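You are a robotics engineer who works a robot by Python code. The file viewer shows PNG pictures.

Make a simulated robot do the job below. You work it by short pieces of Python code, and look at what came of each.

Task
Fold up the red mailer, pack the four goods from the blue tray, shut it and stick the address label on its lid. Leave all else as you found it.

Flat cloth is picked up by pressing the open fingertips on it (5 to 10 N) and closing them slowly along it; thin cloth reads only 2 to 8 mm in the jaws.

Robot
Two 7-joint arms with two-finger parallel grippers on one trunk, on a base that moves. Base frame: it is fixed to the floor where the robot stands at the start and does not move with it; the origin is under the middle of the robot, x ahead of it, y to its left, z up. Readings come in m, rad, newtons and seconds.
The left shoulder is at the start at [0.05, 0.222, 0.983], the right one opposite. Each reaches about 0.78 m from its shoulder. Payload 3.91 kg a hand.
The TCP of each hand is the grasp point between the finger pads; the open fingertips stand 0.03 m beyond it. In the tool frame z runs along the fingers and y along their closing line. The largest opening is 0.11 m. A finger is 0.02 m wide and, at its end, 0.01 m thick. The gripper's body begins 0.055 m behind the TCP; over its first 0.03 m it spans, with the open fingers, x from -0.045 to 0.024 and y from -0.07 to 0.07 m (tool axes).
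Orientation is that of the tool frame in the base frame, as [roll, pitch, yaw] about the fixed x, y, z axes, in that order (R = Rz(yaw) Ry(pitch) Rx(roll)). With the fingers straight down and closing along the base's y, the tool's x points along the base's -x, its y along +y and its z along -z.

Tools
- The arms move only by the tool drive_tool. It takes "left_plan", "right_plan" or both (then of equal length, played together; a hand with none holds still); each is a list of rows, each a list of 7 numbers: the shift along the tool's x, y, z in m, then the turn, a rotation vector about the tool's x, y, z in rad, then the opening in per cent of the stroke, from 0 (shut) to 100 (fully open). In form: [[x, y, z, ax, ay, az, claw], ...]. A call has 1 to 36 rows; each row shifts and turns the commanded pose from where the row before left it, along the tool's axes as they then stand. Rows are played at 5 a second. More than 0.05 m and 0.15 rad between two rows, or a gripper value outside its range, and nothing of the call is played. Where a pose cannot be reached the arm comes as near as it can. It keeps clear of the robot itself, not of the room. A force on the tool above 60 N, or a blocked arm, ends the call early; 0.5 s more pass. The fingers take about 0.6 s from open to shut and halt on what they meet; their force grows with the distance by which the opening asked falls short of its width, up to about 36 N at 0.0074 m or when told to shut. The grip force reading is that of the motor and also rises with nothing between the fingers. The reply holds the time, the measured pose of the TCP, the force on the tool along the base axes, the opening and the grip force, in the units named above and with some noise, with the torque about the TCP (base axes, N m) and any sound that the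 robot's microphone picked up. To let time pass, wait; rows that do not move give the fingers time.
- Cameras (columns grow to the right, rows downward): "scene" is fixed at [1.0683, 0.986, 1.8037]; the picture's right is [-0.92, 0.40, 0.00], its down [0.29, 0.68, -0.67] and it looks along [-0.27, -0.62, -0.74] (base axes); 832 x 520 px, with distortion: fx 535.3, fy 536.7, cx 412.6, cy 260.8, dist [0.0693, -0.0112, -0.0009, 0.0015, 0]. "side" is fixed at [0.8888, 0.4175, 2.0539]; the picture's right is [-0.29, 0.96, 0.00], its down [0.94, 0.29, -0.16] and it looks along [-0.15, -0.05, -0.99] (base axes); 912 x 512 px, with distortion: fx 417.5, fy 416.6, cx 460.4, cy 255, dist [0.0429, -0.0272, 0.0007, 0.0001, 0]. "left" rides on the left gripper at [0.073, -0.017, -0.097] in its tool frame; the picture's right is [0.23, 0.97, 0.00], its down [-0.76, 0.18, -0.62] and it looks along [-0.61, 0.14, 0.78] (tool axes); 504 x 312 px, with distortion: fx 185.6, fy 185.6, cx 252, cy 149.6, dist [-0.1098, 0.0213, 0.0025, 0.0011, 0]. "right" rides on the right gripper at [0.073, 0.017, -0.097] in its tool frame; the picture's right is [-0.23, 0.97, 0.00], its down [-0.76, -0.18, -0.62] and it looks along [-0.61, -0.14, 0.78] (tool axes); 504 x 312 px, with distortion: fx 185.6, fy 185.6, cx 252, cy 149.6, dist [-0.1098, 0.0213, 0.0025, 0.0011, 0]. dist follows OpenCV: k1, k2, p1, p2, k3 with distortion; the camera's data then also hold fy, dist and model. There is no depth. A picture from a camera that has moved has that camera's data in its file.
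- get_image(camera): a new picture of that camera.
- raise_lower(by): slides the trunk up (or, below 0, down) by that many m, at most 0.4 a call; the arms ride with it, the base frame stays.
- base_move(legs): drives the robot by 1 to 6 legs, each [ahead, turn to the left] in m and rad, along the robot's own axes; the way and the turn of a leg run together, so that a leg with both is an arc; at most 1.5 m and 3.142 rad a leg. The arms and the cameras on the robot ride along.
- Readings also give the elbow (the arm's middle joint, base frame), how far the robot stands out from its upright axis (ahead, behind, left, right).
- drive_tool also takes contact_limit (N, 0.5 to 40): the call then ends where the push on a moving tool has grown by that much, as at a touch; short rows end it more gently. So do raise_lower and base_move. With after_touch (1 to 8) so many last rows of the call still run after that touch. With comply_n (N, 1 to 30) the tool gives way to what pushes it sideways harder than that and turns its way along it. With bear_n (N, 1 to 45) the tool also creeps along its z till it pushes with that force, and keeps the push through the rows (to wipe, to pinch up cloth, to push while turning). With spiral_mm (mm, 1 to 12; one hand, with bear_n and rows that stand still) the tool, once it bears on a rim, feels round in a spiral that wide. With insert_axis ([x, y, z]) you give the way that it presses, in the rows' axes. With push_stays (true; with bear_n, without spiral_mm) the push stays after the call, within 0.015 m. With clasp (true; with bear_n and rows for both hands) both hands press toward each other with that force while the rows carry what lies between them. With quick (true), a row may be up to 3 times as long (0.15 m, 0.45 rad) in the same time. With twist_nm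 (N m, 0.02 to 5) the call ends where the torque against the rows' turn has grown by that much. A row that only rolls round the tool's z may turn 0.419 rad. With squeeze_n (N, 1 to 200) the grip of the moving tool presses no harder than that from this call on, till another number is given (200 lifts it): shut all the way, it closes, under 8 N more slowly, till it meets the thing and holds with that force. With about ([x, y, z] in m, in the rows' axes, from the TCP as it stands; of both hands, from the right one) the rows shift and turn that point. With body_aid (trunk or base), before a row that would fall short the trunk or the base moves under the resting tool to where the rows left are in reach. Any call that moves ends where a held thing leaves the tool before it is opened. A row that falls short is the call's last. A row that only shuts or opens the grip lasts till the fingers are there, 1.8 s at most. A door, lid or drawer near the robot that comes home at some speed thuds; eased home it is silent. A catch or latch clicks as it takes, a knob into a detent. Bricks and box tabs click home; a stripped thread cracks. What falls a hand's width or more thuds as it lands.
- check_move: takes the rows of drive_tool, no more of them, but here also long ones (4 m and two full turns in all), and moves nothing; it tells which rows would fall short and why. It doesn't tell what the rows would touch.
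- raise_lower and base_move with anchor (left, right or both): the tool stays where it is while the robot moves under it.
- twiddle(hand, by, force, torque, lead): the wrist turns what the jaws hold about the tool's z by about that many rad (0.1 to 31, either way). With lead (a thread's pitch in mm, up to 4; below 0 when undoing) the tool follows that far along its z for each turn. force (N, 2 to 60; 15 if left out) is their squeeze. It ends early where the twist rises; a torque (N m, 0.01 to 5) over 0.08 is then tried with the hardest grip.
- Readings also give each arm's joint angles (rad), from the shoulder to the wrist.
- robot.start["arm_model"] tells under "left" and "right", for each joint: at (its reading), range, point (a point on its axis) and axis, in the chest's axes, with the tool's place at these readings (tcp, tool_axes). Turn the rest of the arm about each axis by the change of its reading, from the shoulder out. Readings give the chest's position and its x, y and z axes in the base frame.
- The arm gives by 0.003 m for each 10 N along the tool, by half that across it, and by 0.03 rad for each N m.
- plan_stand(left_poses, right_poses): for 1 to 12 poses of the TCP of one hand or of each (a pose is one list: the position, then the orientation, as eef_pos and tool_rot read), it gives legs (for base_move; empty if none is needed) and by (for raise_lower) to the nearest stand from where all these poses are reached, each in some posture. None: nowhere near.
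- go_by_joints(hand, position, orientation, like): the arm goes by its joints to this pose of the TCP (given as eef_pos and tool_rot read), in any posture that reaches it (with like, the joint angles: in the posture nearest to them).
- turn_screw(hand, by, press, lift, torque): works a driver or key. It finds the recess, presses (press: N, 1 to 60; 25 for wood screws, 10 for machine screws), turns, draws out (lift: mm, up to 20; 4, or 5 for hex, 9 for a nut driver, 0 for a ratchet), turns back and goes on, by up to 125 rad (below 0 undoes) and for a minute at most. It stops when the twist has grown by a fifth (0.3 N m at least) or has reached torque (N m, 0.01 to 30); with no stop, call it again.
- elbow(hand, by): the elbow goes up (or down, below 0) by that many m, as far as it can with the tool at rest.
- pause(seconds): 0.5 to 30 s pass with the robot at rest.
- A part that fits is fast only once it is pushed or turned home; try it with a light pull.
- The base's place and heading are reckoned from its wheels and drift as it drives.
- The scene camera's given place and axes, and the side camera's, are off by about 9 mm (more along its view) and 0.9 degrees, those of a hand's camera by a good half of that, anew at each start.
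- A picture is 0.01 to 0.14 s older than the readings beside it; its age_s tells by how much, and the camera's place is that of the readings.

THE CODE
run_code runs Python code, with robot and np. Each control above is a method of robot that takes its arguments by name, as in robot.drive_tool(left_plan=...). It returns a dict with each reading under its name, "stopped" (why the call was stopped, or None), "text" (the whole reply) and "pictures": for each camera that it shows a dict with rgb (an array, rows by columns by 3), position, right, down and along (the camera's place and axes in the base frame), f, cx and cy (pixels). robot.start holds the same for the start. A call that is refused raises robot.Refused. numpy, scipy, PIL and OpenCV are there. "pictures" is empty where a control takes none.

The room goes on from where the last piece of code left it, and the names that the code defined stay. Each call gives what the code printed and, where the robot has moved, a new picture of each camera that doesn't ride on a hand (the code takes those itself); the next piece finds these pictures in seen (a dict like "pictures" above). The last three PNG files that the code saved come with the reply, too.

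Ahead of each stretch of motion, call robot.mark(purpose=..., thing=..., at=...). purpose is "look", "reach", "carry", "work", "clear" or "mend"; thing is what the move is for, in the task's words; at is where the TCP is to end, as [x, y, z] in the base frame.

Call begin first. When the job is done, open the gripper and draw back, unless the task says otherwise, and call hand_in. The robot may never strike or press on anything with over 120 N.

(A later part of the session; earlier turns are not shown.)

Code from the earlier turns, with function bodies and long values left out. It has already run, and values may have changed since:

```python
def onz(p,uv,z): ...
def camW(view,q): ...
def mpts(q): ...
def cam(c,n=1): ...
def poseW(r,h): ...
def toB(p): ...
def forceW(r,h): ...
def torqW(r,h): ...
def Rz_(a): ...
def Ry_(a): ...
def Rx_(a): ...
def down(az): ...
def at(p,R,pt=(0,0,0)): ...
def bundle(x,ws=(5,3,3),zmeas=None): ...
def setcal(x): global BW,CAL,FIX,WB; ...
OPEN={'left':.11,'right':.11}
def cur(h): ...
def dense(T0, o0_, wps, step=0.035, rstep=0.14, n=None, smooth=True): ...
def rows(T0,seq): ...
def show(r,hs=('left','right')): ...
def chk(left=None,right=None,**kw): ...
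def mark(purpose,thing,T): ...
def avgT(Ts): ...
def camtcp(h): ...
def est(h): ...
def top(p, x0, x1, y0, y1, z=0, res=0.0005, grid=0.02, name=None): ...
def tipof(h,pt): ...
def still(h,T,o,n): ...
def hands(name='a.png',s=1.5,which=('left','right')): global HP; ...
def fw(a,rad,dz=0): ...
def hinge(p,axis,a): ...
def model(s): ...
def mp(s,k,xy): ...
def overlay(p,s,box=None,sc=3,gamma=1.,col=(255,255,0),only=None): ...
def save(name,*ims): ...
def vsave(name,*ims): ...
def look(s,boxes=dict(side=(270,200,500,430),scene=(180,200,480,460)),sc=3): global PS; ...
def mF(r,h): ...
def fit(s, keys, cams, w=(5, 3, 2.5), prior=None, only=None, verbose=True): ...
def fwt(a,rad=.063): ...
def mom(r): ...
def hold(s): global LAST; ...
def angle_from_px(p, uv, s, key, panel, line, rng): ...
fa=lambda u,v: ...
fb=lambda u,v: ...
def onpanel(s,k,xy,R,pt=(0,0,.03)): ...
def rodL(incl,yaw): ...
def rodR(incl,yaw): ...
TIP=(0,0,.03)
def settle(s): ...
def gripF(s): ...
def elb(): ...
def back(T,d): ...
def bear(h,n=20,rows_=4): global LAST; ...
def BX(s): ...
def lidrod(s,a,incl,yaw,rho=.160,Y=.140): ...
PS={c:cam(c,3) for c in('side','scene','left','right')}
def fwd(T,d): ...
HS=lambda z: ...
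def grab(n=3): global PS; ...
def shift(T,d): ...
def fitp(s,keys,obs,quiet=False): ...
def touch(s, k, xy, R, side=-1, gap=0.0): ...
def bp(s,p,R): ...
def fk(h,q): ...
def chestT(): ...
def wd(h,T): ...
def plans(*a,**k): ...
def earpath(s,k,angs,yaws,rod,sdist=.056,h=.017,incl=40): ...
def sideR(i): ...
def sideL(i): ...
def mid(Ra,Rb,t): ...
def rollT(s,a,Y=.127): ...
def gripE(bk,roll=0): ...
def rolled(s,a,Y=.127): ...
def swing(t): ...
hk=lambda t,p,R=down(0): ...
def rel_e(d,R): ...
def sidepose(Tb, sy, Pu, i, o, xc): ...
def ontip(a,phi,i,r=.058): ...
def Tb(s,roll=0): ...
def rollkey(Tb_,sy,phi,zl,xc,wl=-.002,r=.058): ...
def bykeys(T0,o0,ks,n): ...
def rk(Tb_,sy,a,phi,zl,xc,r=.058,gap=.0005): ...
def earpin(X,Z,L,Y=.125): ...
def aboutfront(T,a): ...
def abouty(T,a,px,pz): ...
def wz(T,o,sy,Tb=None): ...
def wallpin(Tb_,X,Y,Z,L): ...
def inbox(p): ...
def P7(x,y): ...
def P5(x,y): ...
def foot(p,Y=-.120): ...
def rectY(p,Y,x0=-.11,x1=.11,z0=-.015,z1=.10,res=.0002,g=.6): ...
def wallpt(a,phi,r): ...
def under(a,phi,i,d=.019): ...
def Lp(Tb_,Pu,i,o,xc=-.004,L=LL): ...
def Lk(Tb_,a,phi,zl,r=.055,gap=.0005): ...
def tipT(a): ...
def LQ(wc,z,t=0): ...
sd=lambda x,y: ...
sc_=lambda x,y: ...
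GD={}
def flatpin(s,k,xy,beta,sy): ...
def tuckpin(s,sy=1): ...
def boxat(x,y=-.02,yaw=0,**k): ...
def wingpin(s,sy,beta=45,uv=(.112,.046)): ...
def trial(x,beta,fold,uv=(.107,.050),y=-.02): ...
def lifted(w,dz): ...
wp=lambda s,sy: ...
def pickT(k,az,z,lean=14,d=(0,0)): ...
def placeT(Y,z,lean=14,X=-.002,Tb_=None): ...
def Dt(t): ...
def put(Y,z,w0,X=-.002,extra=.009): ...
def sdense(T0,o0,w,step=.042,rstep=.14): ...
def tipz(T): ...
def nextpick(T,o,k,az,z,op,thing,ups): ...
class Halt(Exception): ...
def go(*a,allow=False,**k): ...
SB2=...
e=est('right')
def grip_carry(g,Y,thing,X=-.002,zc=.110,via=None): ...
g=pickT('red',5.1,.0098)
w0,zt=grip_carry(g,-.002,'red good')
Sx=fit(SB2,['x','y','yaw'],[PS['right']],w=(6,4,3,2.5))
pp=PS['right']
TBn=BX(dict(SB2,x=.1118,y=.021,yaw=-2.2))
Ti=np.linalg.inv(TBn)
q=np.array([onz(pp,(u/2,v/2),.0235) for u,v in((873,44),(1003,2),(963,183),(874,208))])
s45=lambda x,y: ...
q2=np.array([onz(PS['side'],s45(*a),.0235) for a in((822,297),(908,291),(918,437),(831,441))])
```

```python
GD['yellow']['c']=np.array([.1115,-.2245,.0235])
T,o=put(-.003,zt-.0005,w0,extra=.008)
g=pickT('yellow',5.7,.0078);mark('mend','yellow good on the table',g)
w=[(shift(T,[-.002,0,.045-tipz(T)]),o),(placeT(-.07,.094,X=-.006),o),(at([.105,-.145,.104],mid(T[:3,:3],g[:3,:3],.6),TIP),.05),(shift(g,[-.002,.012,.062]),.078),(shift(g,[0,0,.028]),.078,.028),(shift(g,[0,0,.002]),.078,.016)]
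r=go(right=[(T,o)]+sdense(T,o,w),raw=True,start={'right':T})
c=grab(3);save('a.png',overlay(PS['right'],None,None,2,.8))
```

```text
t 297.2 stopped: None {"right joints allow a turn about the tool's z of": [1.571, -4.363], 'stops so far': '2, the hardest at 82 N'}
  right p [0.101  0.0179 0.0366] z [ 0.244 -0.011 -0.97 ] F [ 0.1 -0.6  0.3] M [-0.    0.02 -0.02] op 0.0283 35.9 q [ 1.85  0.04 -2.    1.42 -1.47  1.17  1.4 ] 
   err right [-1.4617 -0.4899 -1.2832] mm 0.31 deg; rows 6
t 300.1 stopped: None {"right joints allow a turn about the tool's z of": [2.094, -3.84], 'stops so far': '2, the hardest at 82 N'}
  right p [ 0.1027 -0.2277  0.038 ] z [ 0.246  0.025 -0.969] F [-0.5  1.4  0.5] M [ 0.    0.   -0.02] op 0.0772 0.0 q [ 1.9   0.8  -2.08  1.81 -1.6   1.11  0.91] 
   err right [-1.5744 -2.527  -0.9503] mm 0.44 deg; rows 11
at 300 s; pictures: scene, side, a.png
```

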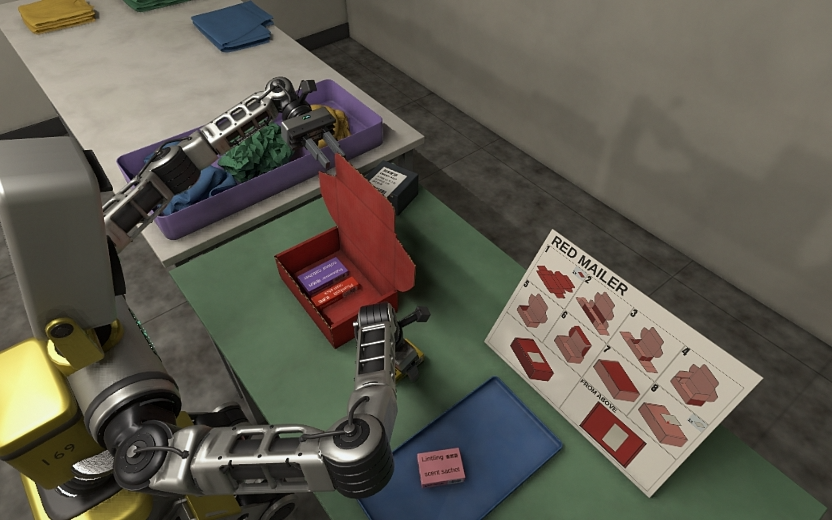

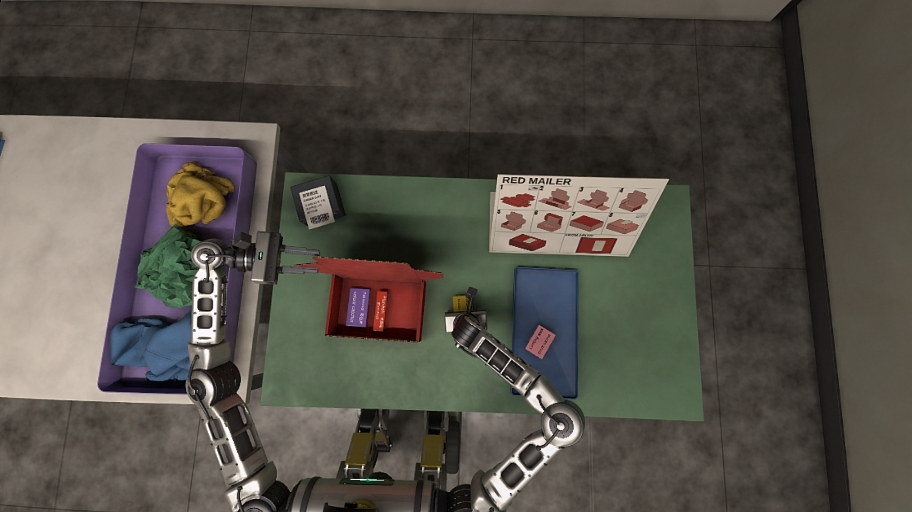

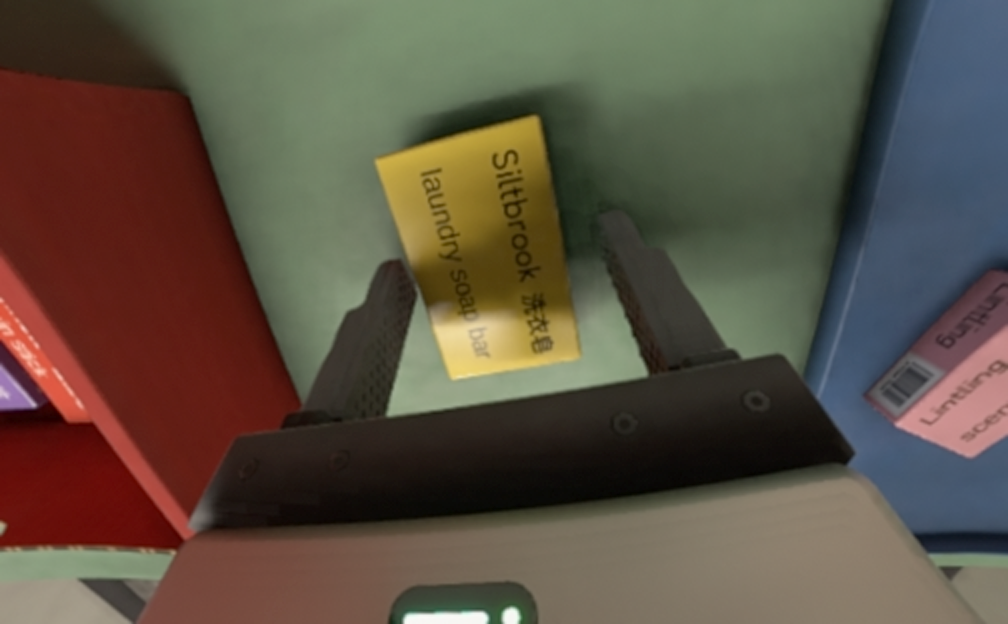

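```python
g=pickT('yellow',5.7,.0076)
w0,zt=grip_carry(g,-.063,'yellow good',via=[(at([.108,-.185,.098],mid(g[:3,:3],placeT(0,0)[:3,:3],.5),TIP),0,.03),(placeT(-.135,.110,X=-.003),0)]);print(w0,zt)
c=grab(3);Sx=fit(SB2,['x','y','yaw'],[PS['right']],w=(6,4,3,2.5))
save('a.png',overlay(PS['right'],Sx,None,2,.8))
```

```text
t 301.0 stopped: None {"right joints allow a turn about the tool's z of": [2.094, -3.84], 'stops so far': '2, the hardest at 82 N'}
  right p [ 0.1047 -0.2238  0.0385] z [ 0.24   0.02  -0.971] F [ 1.2 -0.5  2.7] M [0.02 0.06 0.03] op 0.0553 35.7 q [ 1.9   0.78 -2.07  1.8  -1.6   1.11  0.91] 
   err right [0.3894 1.4559 1.7497] mm 0.33 deg; rows 2
t 303.1 stopped: None {"right joints allow a turn about the tool's z of": [1.745, -4.189], 'stops so far': '2, the hardest at 82 N'}
  right p [ 0.0965 -0.04    0.1332] z [ 0.24  -0.012 -0.971] F [ 0.3  0.1 -1.5] M [ 0.02 -0.04  0.02] op 0.0553 36.0 q [ 2.02  0.25 -1.9   1.56 -1.37  1.31  1.29] 
   err right [-3.6322  1.5998  0.0497] mm 0.23 deg; rows 8
0.0553 0.009436793032991109
[94] {'x': (0.1115, 0.0008), 'y': (0.0189, 0.0002), 'yaw': (-2.0396, 0.2547)}
at 303 s; pictures: scene, side, a.png
```

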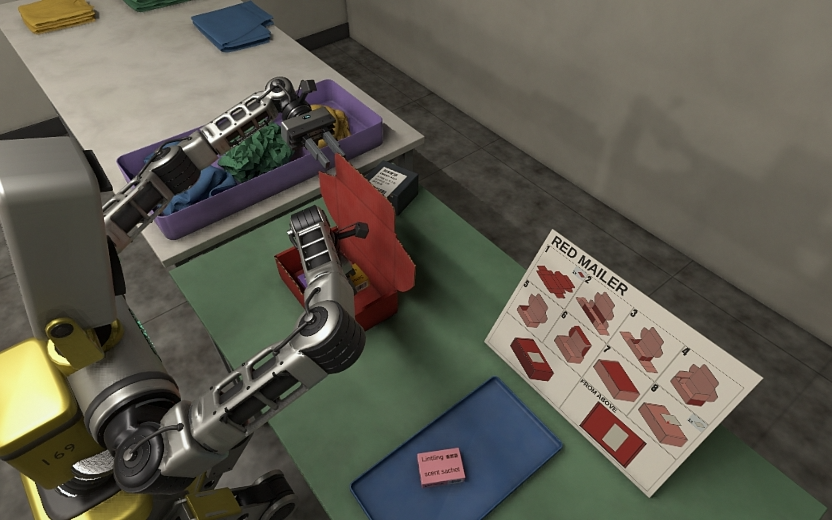

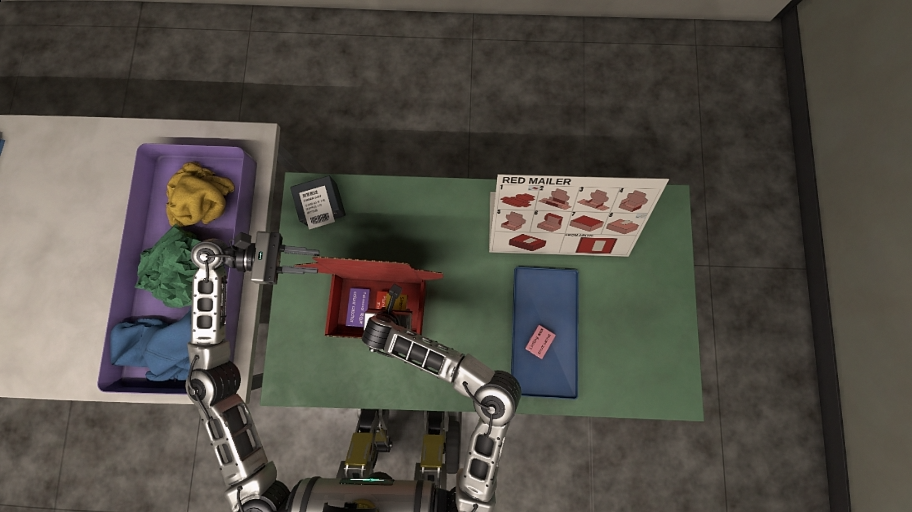

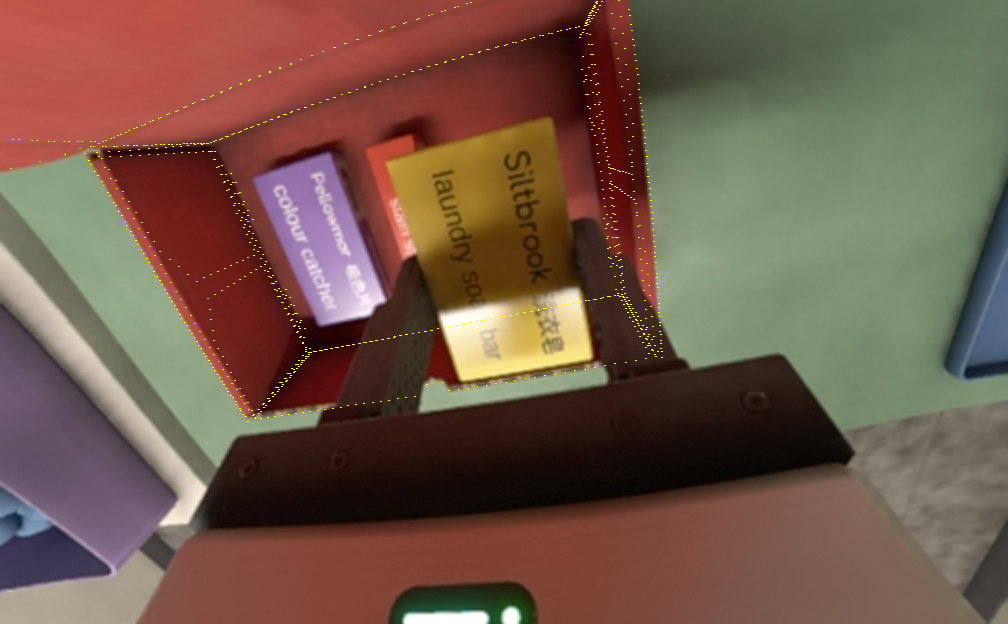

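```python
T,o=put(-.065,.0122,w0,extra=.008)
g=pickT('pink',-29.6,.0125);mark('reach','pink good in the blue tray',g)
w=[(shift(T,[-.002,0,.05-tipz(T)]),o),(placeT(-.072,.094,X=-.008),o),(at([.09,-.17,.105],mid(T[:3,:3],g[:3,:3],.25),TIP),o),(shift(g,[.006,.05,.06]),.078),(shift(g,[0,0,.027]),.078,.028),(g,.078,.016)]
r=go(right=[(T,o)]+sdense(T,o,w),raw=True,start={'right':T})
c=grab(3);save('a.png',overlay(PS['right'],None,None,2,.8))
```

```text
t 304.3 stopped: None {"right joints allow a turn about the tool's z of": [1.571, -4.363], 'stops so far': '2, the hardest at 82 N'}
  right p [ 0.1029 -0.0431  0.0408] z [ 0.241 -0.012 -0.97 ] F [-0.2  0.8 -0.2] M [-0.06  0.06 -0.05] op 0.0553 36.1 q [ 1.88  0.22 -2.02  1.57 -1.51  1.15  1.36] 
   err right [ 2.8932  0.4941 -0.5503] mm 0.25 deg; rows 6
t 308.3 stopped: None {"right joints allow a turn about the tool's z of": [1.92, -4.014], 'stops so far': '2, the hardest at 82 N'}
  right p [ 0.0309 -0.4473  0.0377] z [ 0.208 -0.117 -0.971] F [-0.2  1.1  0.3] M [-0.02 -0.02 -0.03] op 0.0781 0.2 q [ 2.04  1.41 -2.16  1.89 -1.75  1.3   1.02] 
   err right [ 3.0648 -1.1952 -3.9503] mm 0.22 deg; rows 16
at 308 s; pictures: scene, side, a.png
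```

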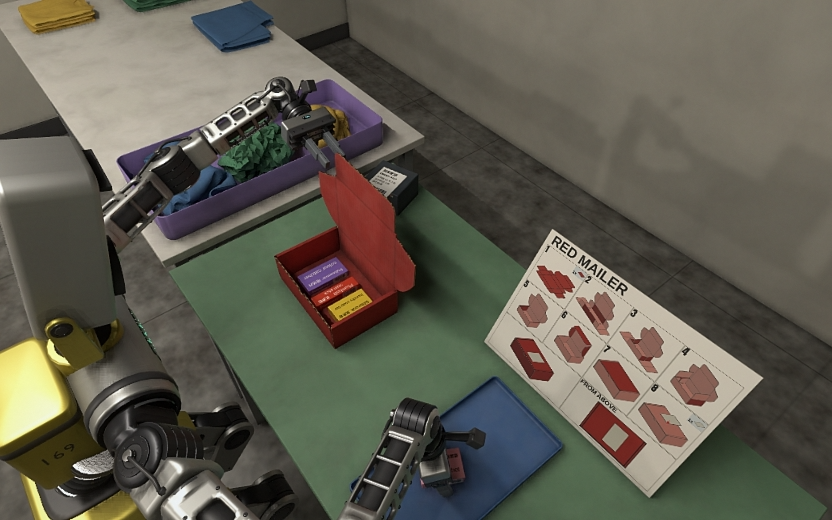

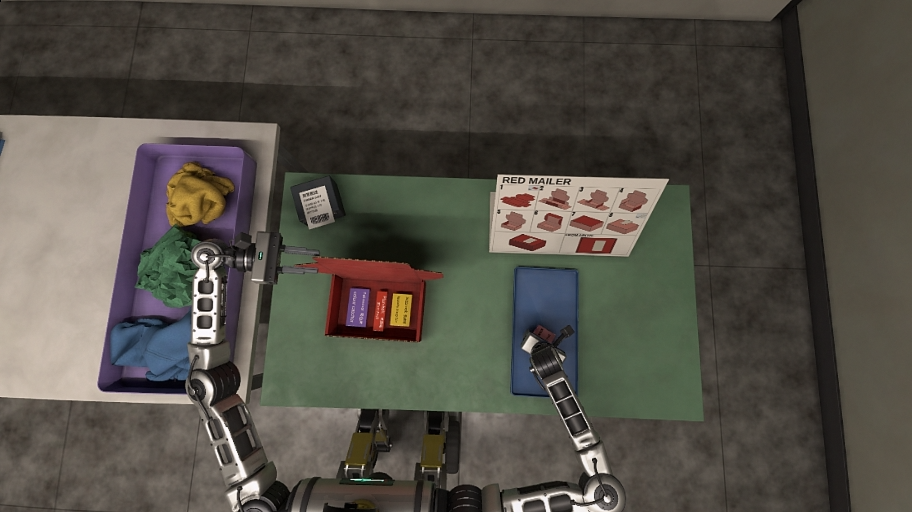

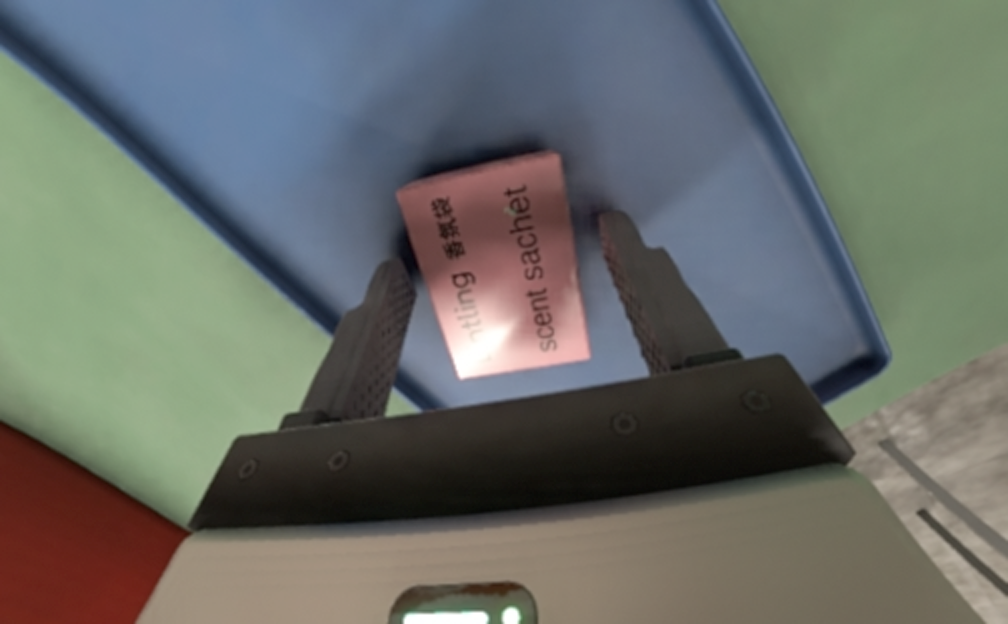

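```python
g=pickT('pink',-29.6,.0095)
ab=placeT(0,0)
w0,zt=grip_carry(g,.059,'pink good',via=[(at([.08,-.25,.105],mid(g[:3,:3],ab[:3,:3],.7),TIP),0),(placeT(-.15,.111,X=-.008),0)]);print(w0,zt)
c=grab(3);Sx=fit(SB2,['x','y','yaw'],[PS['right']],w=(6,4,3,2.5))
save('a.png',overlay(PS['right'],Sx,None,2,.8))
```

```text
t 309.3 stopped: None {"right joints allow a turn about the tool's z of": [1.92, -4.014], 'stops so far': '2, the hardest at 82 N'}
  right p [ 0.0294 -0.4462  0.0397] z [ 0.209 -0.117 -0.971] F [0.3 0.4 0.1] M [-0.01  0.    0.  ] op 0.0543 36.0 q [ 2.04  1.42 -2.16  1.9  -1.75  1.31  1.02] 
   err right [ 1.5478 -0.0556  1.0497] mm 0.17 deg; rows 2
t 313.0 stopped: None {"right joints allow a turn about the tool's z of": [1.745, -4.189], 'stops so far': '2, the hardest at 82 N'}
  right p [0.1035 0.0802 0.1363] z [ 0.243 -0.006 -0.97 ] F [ 0.1 -0.1  0. ] M [-0.02  0.03  0.02] op 0.0543 36.2 q [ 1.93 -0.14 -1.8   1.13 -1.36  1.4   1.28] 
   err right [-1.3567 -0.1177  3.1497] mm 0.41 deg; rows 16
0.0543 0.009992413275892346
[122] {'x': (0.1138, 0.0004), 'y': (0.021, 0.0002), 'yaw': (-2.047, 0.1539)}
at 313 s; pictures: scene, side, a.png
```

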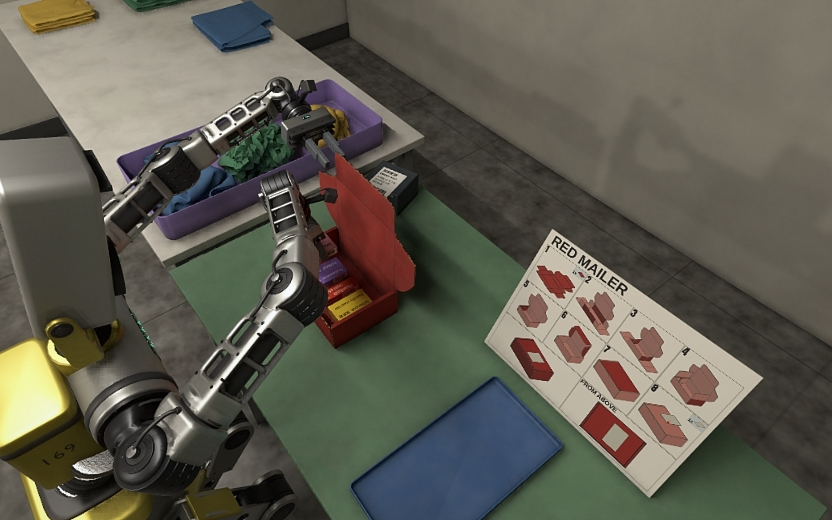

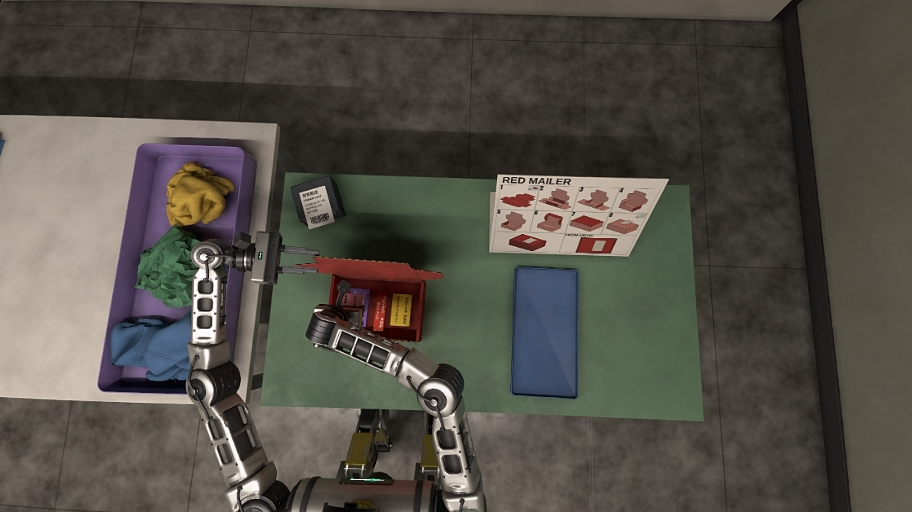

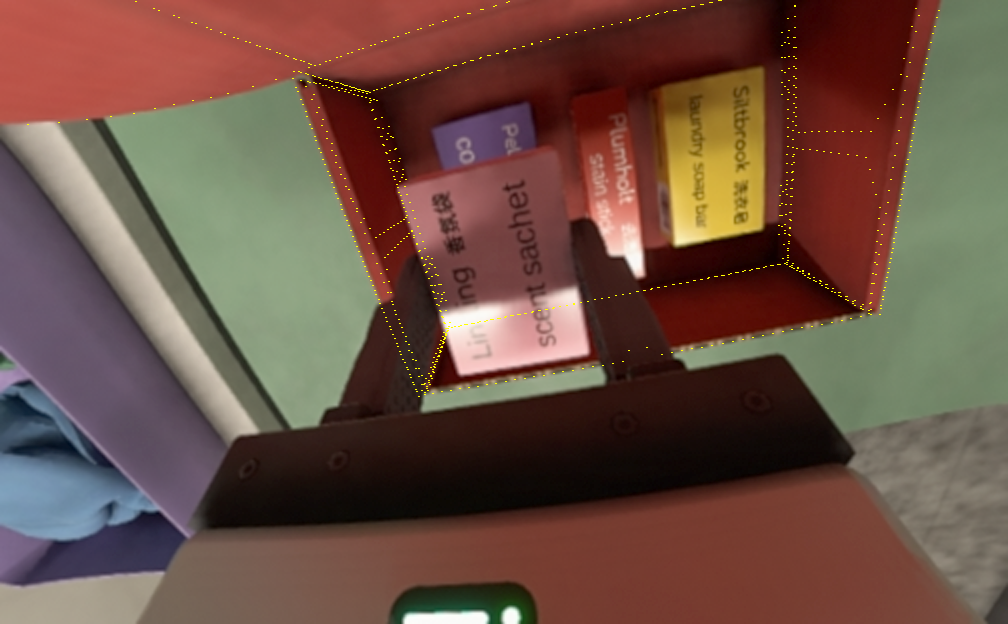

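```python
T,o=put(.059,.027,w0,extra=.010)
def boxpts(lo,hi,d=.006):
    g=[np.linspace(a,b,max(2,int(np.ceil((b-a)/d))+1)) for a,b in zip(lo,hi)];P=np.stack(np.meshgrid(*g),-1).reshape(-1,3)
    return P[(np.isclose(P,lo)|np.isclose(P,hi)).any(1)]
def grippts(h,o):
    sy=-1 if h=='left' else 1;P={}
    P['finger']=np.vstack([boxpts([-.01,o/2,0],[.01,o/2+.01,.03],.005),boxpts([-.01,-o/2-.01,0],[.01,-o/2,.03],.005),boxpts([-.011,o/2,-.055],[.011,o/2+.015,0]),boxpts([-.011,-o/2-.015,-.055],[.011,-o/2,0])])
    P['body']=np.vstack([boxpts([-.024,-.06,-.10],[.024,.06,-.055],.008),boxpts([-.045,-.018,-.095],[-.024,.018,-.057],.008)])
    a=np.linspace(0,2*np.pi,20,endpoint=False);P['wrist']=np.array([[.042*np.cos(t),.042*np.sin(t),z] for t in a for z in np.arange(-.24,-.099,.015)])
    P['cam']=np.vstack([boxpts([.062,sy*.019-.017,-.125],[.102,sy*.019+.017,-.088],.008),np.linspace([.04,sy*.01,-.13],[.07,sy*.019,-.118],5)])
    return P
def paneldist(s,X,skip=()):
    best=(9,None)
    for k,(Tm,P_) in model(s).items():
        if k.startswith(('slot','ear')) or k in skip: continue
        Q=(X-Tm[:3,3])@Tm[:3,:3];P_=np.array(P_);A=P_;B=np.roll(P_,-1,0);D=B-A
        t=np.clip(((Q[:,None,:2]-A)*D).sum(-1)/(D*D).sum(-1),0,1);e=np.linalg.norm(Q[:,None,:2]-A-t[...,None]*D,axis=-1).min(1)
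        ins=(((A[:,1]>Q[:,None,1])!=(B[:,1]>Q[:,None,1]))&(Q[:,None,0]<A[:,0]+(Q[:,None,1]-A[:,1])*D[:,0]/(D[:,1]+1e-12))).sum(1)%2==1
        d=np.hypot(np.where(ins,0,e),Q[:,2]).min()-.0013
        if d<best[0]: best=(d,k)
    return best
def clear(h,sq,s,skip=(),lim=.015):
    for i,(T_,o_) in enumerate(sq):
        si=s[i] if isinstance(s,list) else s;out=[]
        for n,P in grippts(h,o_).items():
            X=P@T_[:3,:3].T+T_[:3,3];d,k=paneldist(si,X,skip)
            if d<lim: out.append('%s-%s %.0f'%(n,k,d*1000))
            if X[:,2].min()<.012 and n!='finger': out.append('%s-table %.0f'%(n,X[:,2].min()*1000))
        if out: print(' ',h,i,out)
SB3=dict(SB2,x=.1128,y=.021,yaw=-2.1,back=88.3,lid=-1.,tuck=-.5,wingL=6,wingR=.8)
BETA=54;wp=lambda s,sy:wingpin(s,sy,BETA,(.109,.048))
WR=wp(SB3,-1);pre=back(WR,.04);R0=T[:3,:3];R1=WR[:3,:3]
w=[(shift(T,[-.003,0,.03]),o),(at([.098,-.03,.105],mid(R0,R1,.12),TIP),.05),(at([.11,-.14,.16],mid(R0,R1,.52),TIP),.035),(at([.155,-.18,.222],mid(R0,R1,.88),TIP),.03),(pre,.03)]
sr=[(T,o)]+sdense(T,o,w);clear('right',sr,SB3);print(len(sr),[round(wd('right',a),3) for a,_ in sr[-4:]],round(wd('right',WR),3))
eL=est('left');print(np.linalg.inv(tuckpin(SB3))@eL)
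```

```text
t 314.2 stopped: None {"right joints allow a turn about the tool's z of": [1.745, -4.189], 'stops so far': '2, the hardest at 82 N'}
  right p [0.1073 0.0808 0.0562] z [ 0.237 -0.012 -0.971] F [ 0.5  0.  -0.5] M [ 0.    0.01 -0.02] op 0.0543 35.7 q [ 1.79 -0.16 -1.9   1.15 -1.46  1.28  1.33] 
   err right [2.4385 0.5117 0.0497] mm 0.32 deg; rows 5
  right 0 ['finger-inL 13']
  right 14 ['finger-wingR 15']
16 [0.467, 0.493, 0.521, 0.56] 0.55
[[ 1.     -0.0069  0.001   0.0095]
 [ 0.007   0.9993 -0.0379  0.0077]
 [-0.0007  0.0379  0.9993 -0.0108]
 [ 0.      0.      0.      1.    ]]
at 314 s; pictures: scene, side
```

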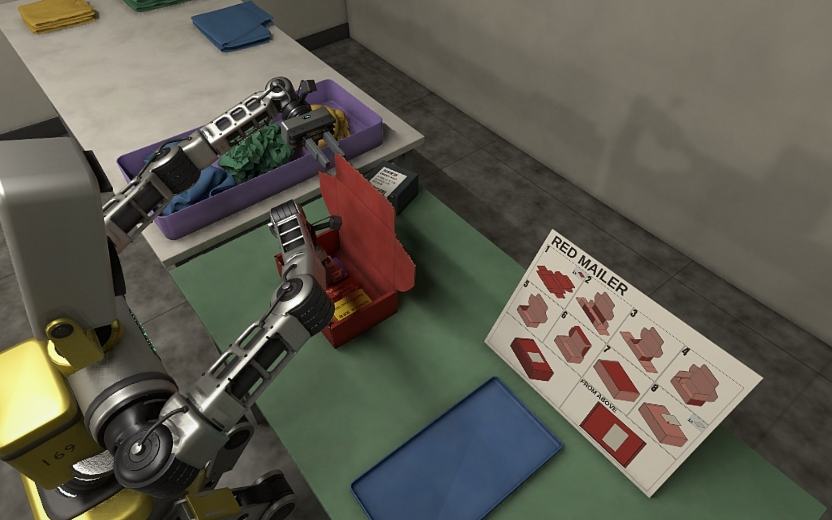

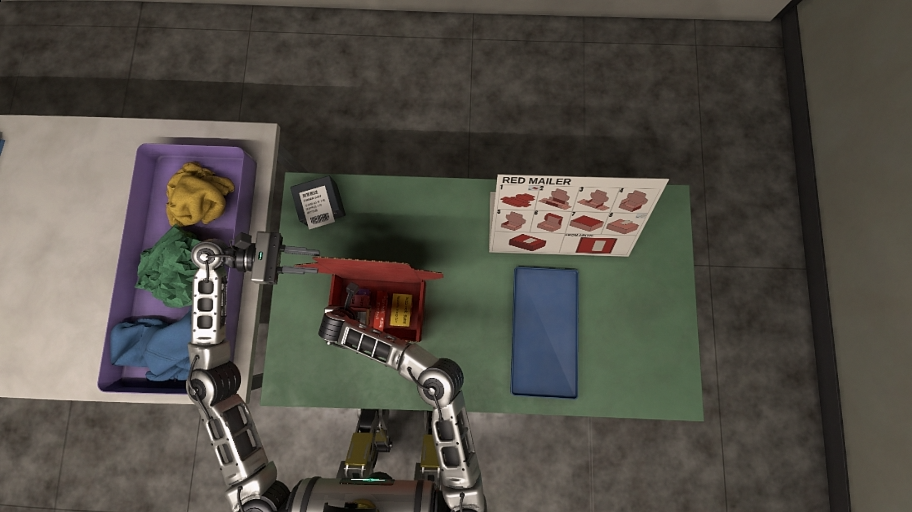

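```python
ps=grab(3)
save('a.png',overlay(PS['side'],None,(230,120,620,420),3))
save('b.png',overlay(PS['scene'],None,(250,60,650,380),3))
save('c.png',overlay(PS['left'],None,None,2),overlay(PS['right'],None,None,2))
np.set_printoptions(precision=4,suppress=True)
print(T,o);print(est('right'));print(est('left'))
for T_,o_ in sr: print(T_[:3,3],T_[:3,2],o_)
```

```text
[[ 0.9696 -0.0384  0.2417  0.1048]
 [-0.0372 -0.9993 -0.0093  0.0803]
 [ 0.2419  0.     -0.9703  0.0561]
 [ 0.      0.      0.      1.    ]] 0.0643
[[ 0.9703 -0.036   0.2394  0.1071]
 [-0.0342 -0.9993 -0.0114  0.0812]
 [ 0.2396  0.0029 -0.9709  0.0561]
 [ 0.      0.      0.      1.    ]]
[[ 0.0375 -0.9992 -0.012   0.2075]
 [-0.2597  0.0018 -0.9657  0.1446]
 [ 0.965   0.0393 -0.2594  0.3019]
 [ 0.      0.      0.      1.    ]]
[0.1048 0.0803 0.0561] [ 0.2417 -0.0093 -0.9703] 0.0643
[0.101  0.0793 0.0908] [ 0.2439 -0.0039 -0.9698] 0.06337091880531581
[0.0963 0.0528 0.1087] [ 0.2534  0.0219 -0.9671] 0.05893191306601307
[0.0919 0.0077 0.1218] [ 0.2615  0.0482 -0.964 ] 0.05449290732671033
[ 0.09   -0.0319  0.1337] [ 0.2679  0.0749 -0.9605] 0.0500539015874076
[ 0.0906 -0.0603  0.1454] [ 0.2765  0.1328 -0.9518] 0.04703315309618685
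[ 0.0924 -0.0876  0.1558] [ 0.2777  0.1914 -0.9414] 0.04402983778656817
[ 0.0952 -0.1124  0.1657] [ 0.2716  0.2493 -0.9296] 0.04102652247694948
[ 0.0988 -0.1339  0.1759] [ 0.2581  0.3058 -0.9164] 0.038023207167330805
[ 0.1028 -0.1507  0.187 ] [ 0.2376  0.3598 -0.9023] 0.03501989185771212
[ 0.1087 -0.165   0.2017] [ 0.2103  0.4105 -0.8873] 0.03389502835114572
[ 0.1176 -0.1785  0.2193] [ 0.1768  0.4571 -0.8717] 0.03278268934758324
[ 0.1296 -0.1894  0.2353] [ 0.1375  0.4988 -0.8557] 0.03167035034402076
[ 0.1444 -0.1956  0.2455] [ 0.093   0.535  -0.8397] 0.030558011340458286
[ 0.1647 -0.1955  0.2468] [ 0.0441  0.565  -0.8239] 0.03
[ 0.1985 -0.1884  0.244 ] [-0.0084  0.5884 -0.8085] 0.03
at 314 s; pictures: a.png, b.png
```

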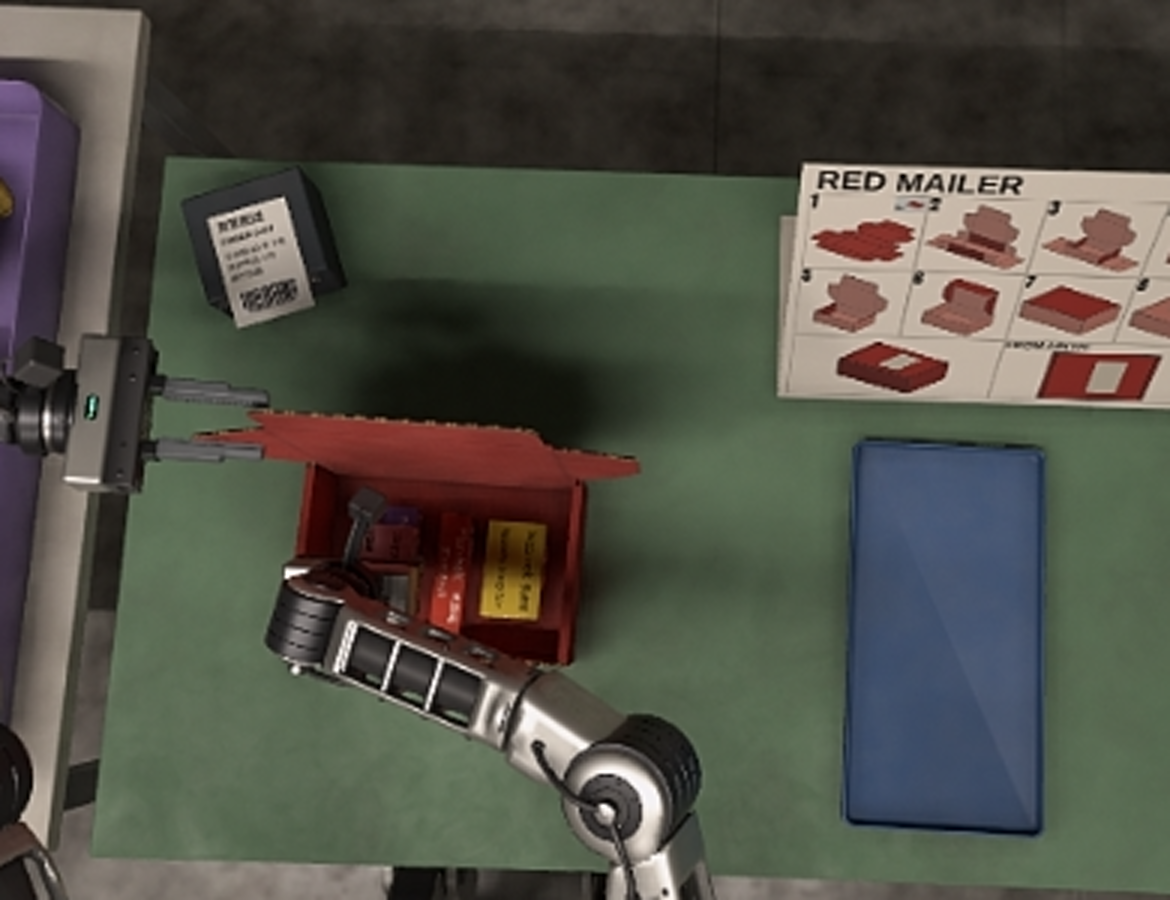

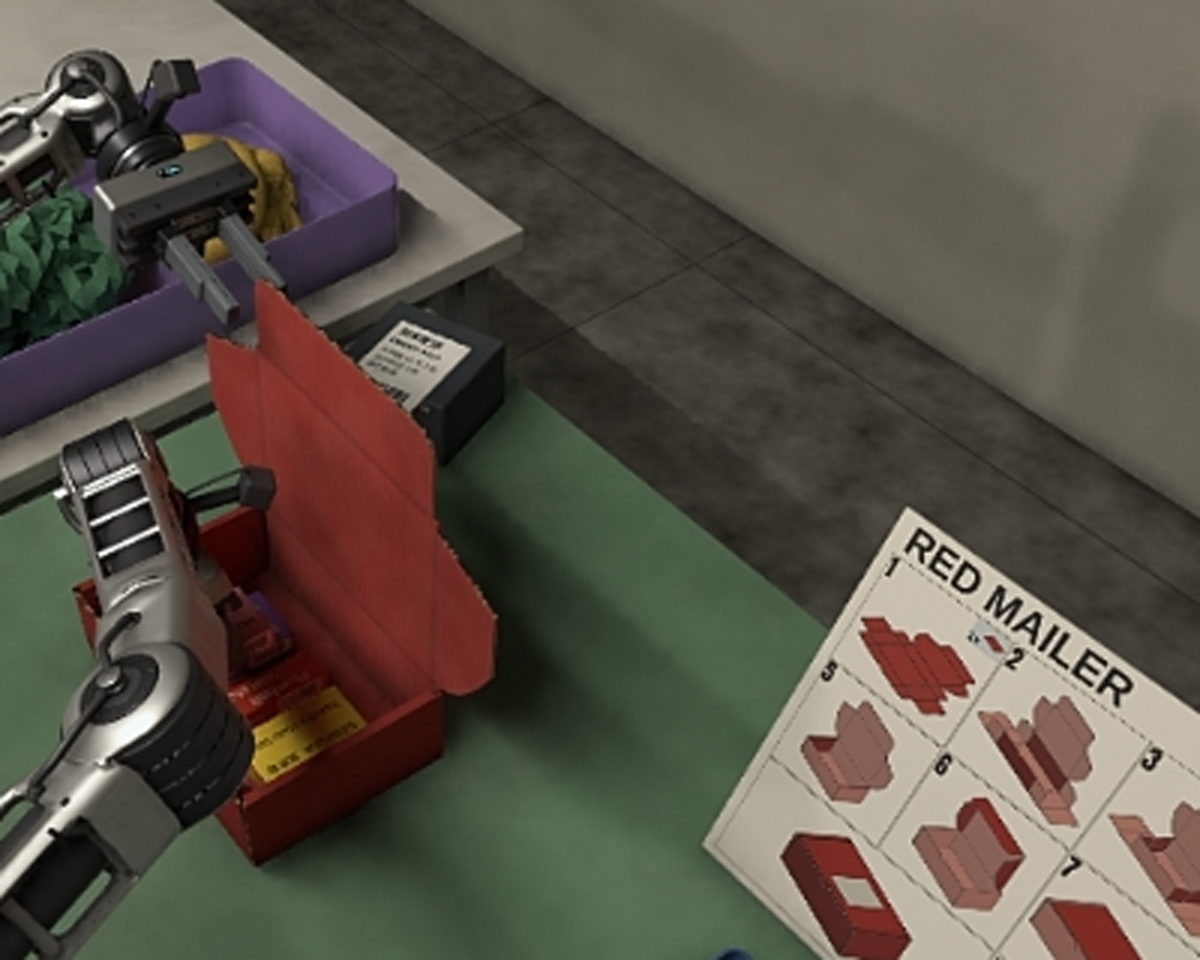

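View /workdir/runs/start0/c.png

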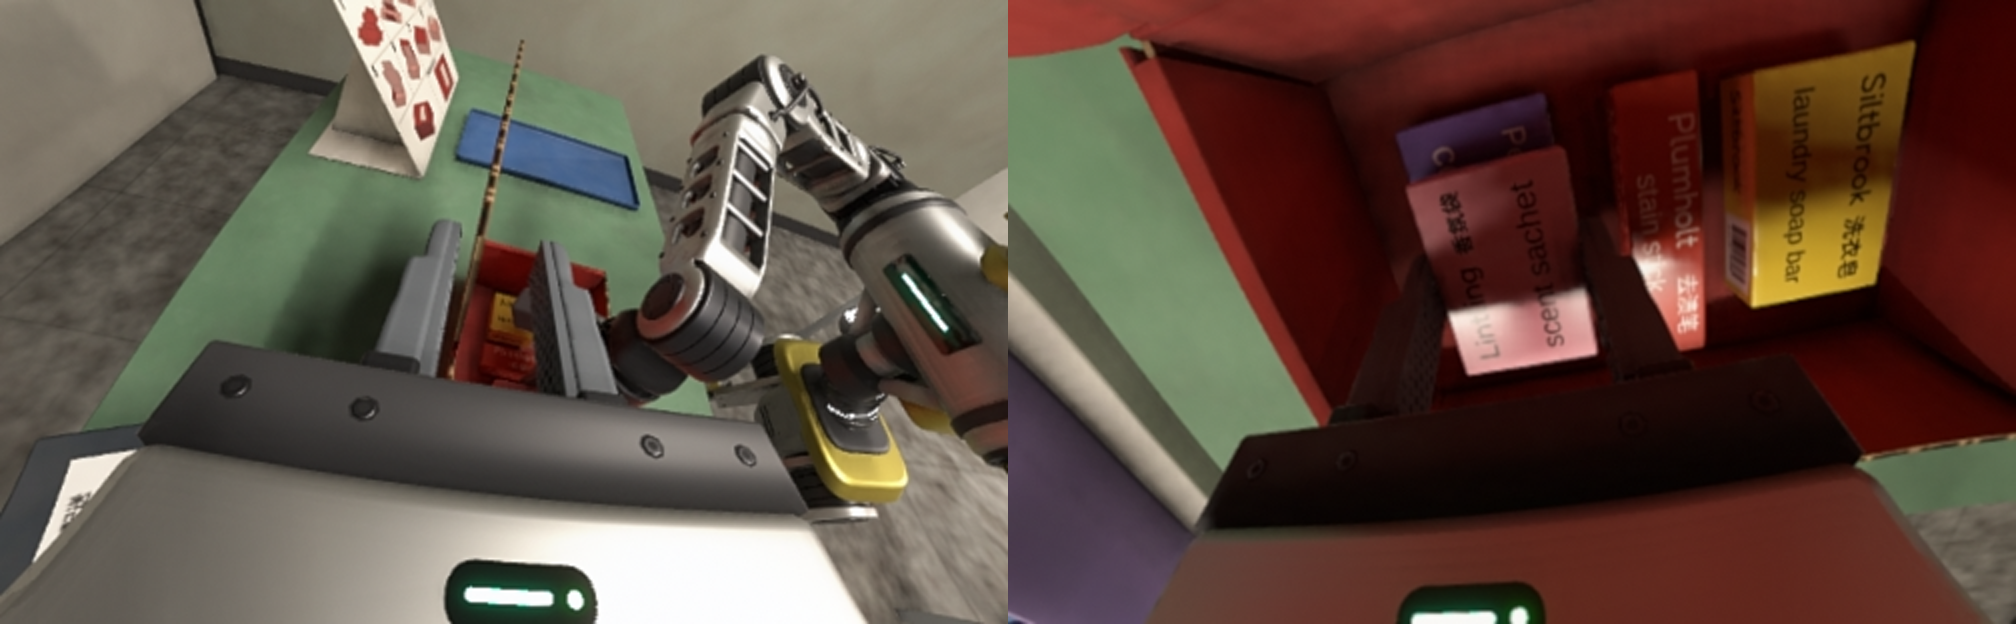

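```python
mark('clear','pink scent sachet',sr[2][0])
try:
    r=go(right=sr[:2],raw=True,start={'right':T})
    mark('reach','right wing of the mailer lid',WR)
    r=go(right=sr[2:],raw=True)
except Halt as e: print('HALT',e)
ps=grab(3)
save('a.png',overlay(PS['side'],SB3,(260,180,520,400),4))
save('b.png',overlay(PS['right'],SB3,None,2.5))
```

```text
t 315.3 stopped: None {"right joints allow a turn about the tool's z of": [1.745, -4.189], 'stops so far': '2, the hardest at 82 N'}
  right p [0.1017 0.0803 0.0916] z [ 0.245 -0.002 -0.97 ] F [ 0.7 -1.  -0.4] M [0.   0.   0.01] op 0.064 0.0 q [ 1.86 -0.13 -1.85  1.19 -1.43  1.32  1.32] 
   err right [0.7018 0.9464 0.7544] mm 0.21 deg; rows 2
t 318.6 stopped: None {"right joints allow a turn about the tool's z of": [4.189, -1.92], 'stops so far': '2, the hardest at 82 N'}
  right p [ 0.2014 -0.1878  0.2442] z [-0.012  0.584 -0.812] F [0.5 0.  0.1] M [-0.03  0.01  0.01] op 0.0305 0.1 q [ 1.82  0.44 -1.45  0.69 -0.99  1.69 -1.11] 
   err right [2.8404 0.6572 0.1866] mm 0.39 deg; rows 14
at 319 s; pictures: scene, side, a.png, b.png
```

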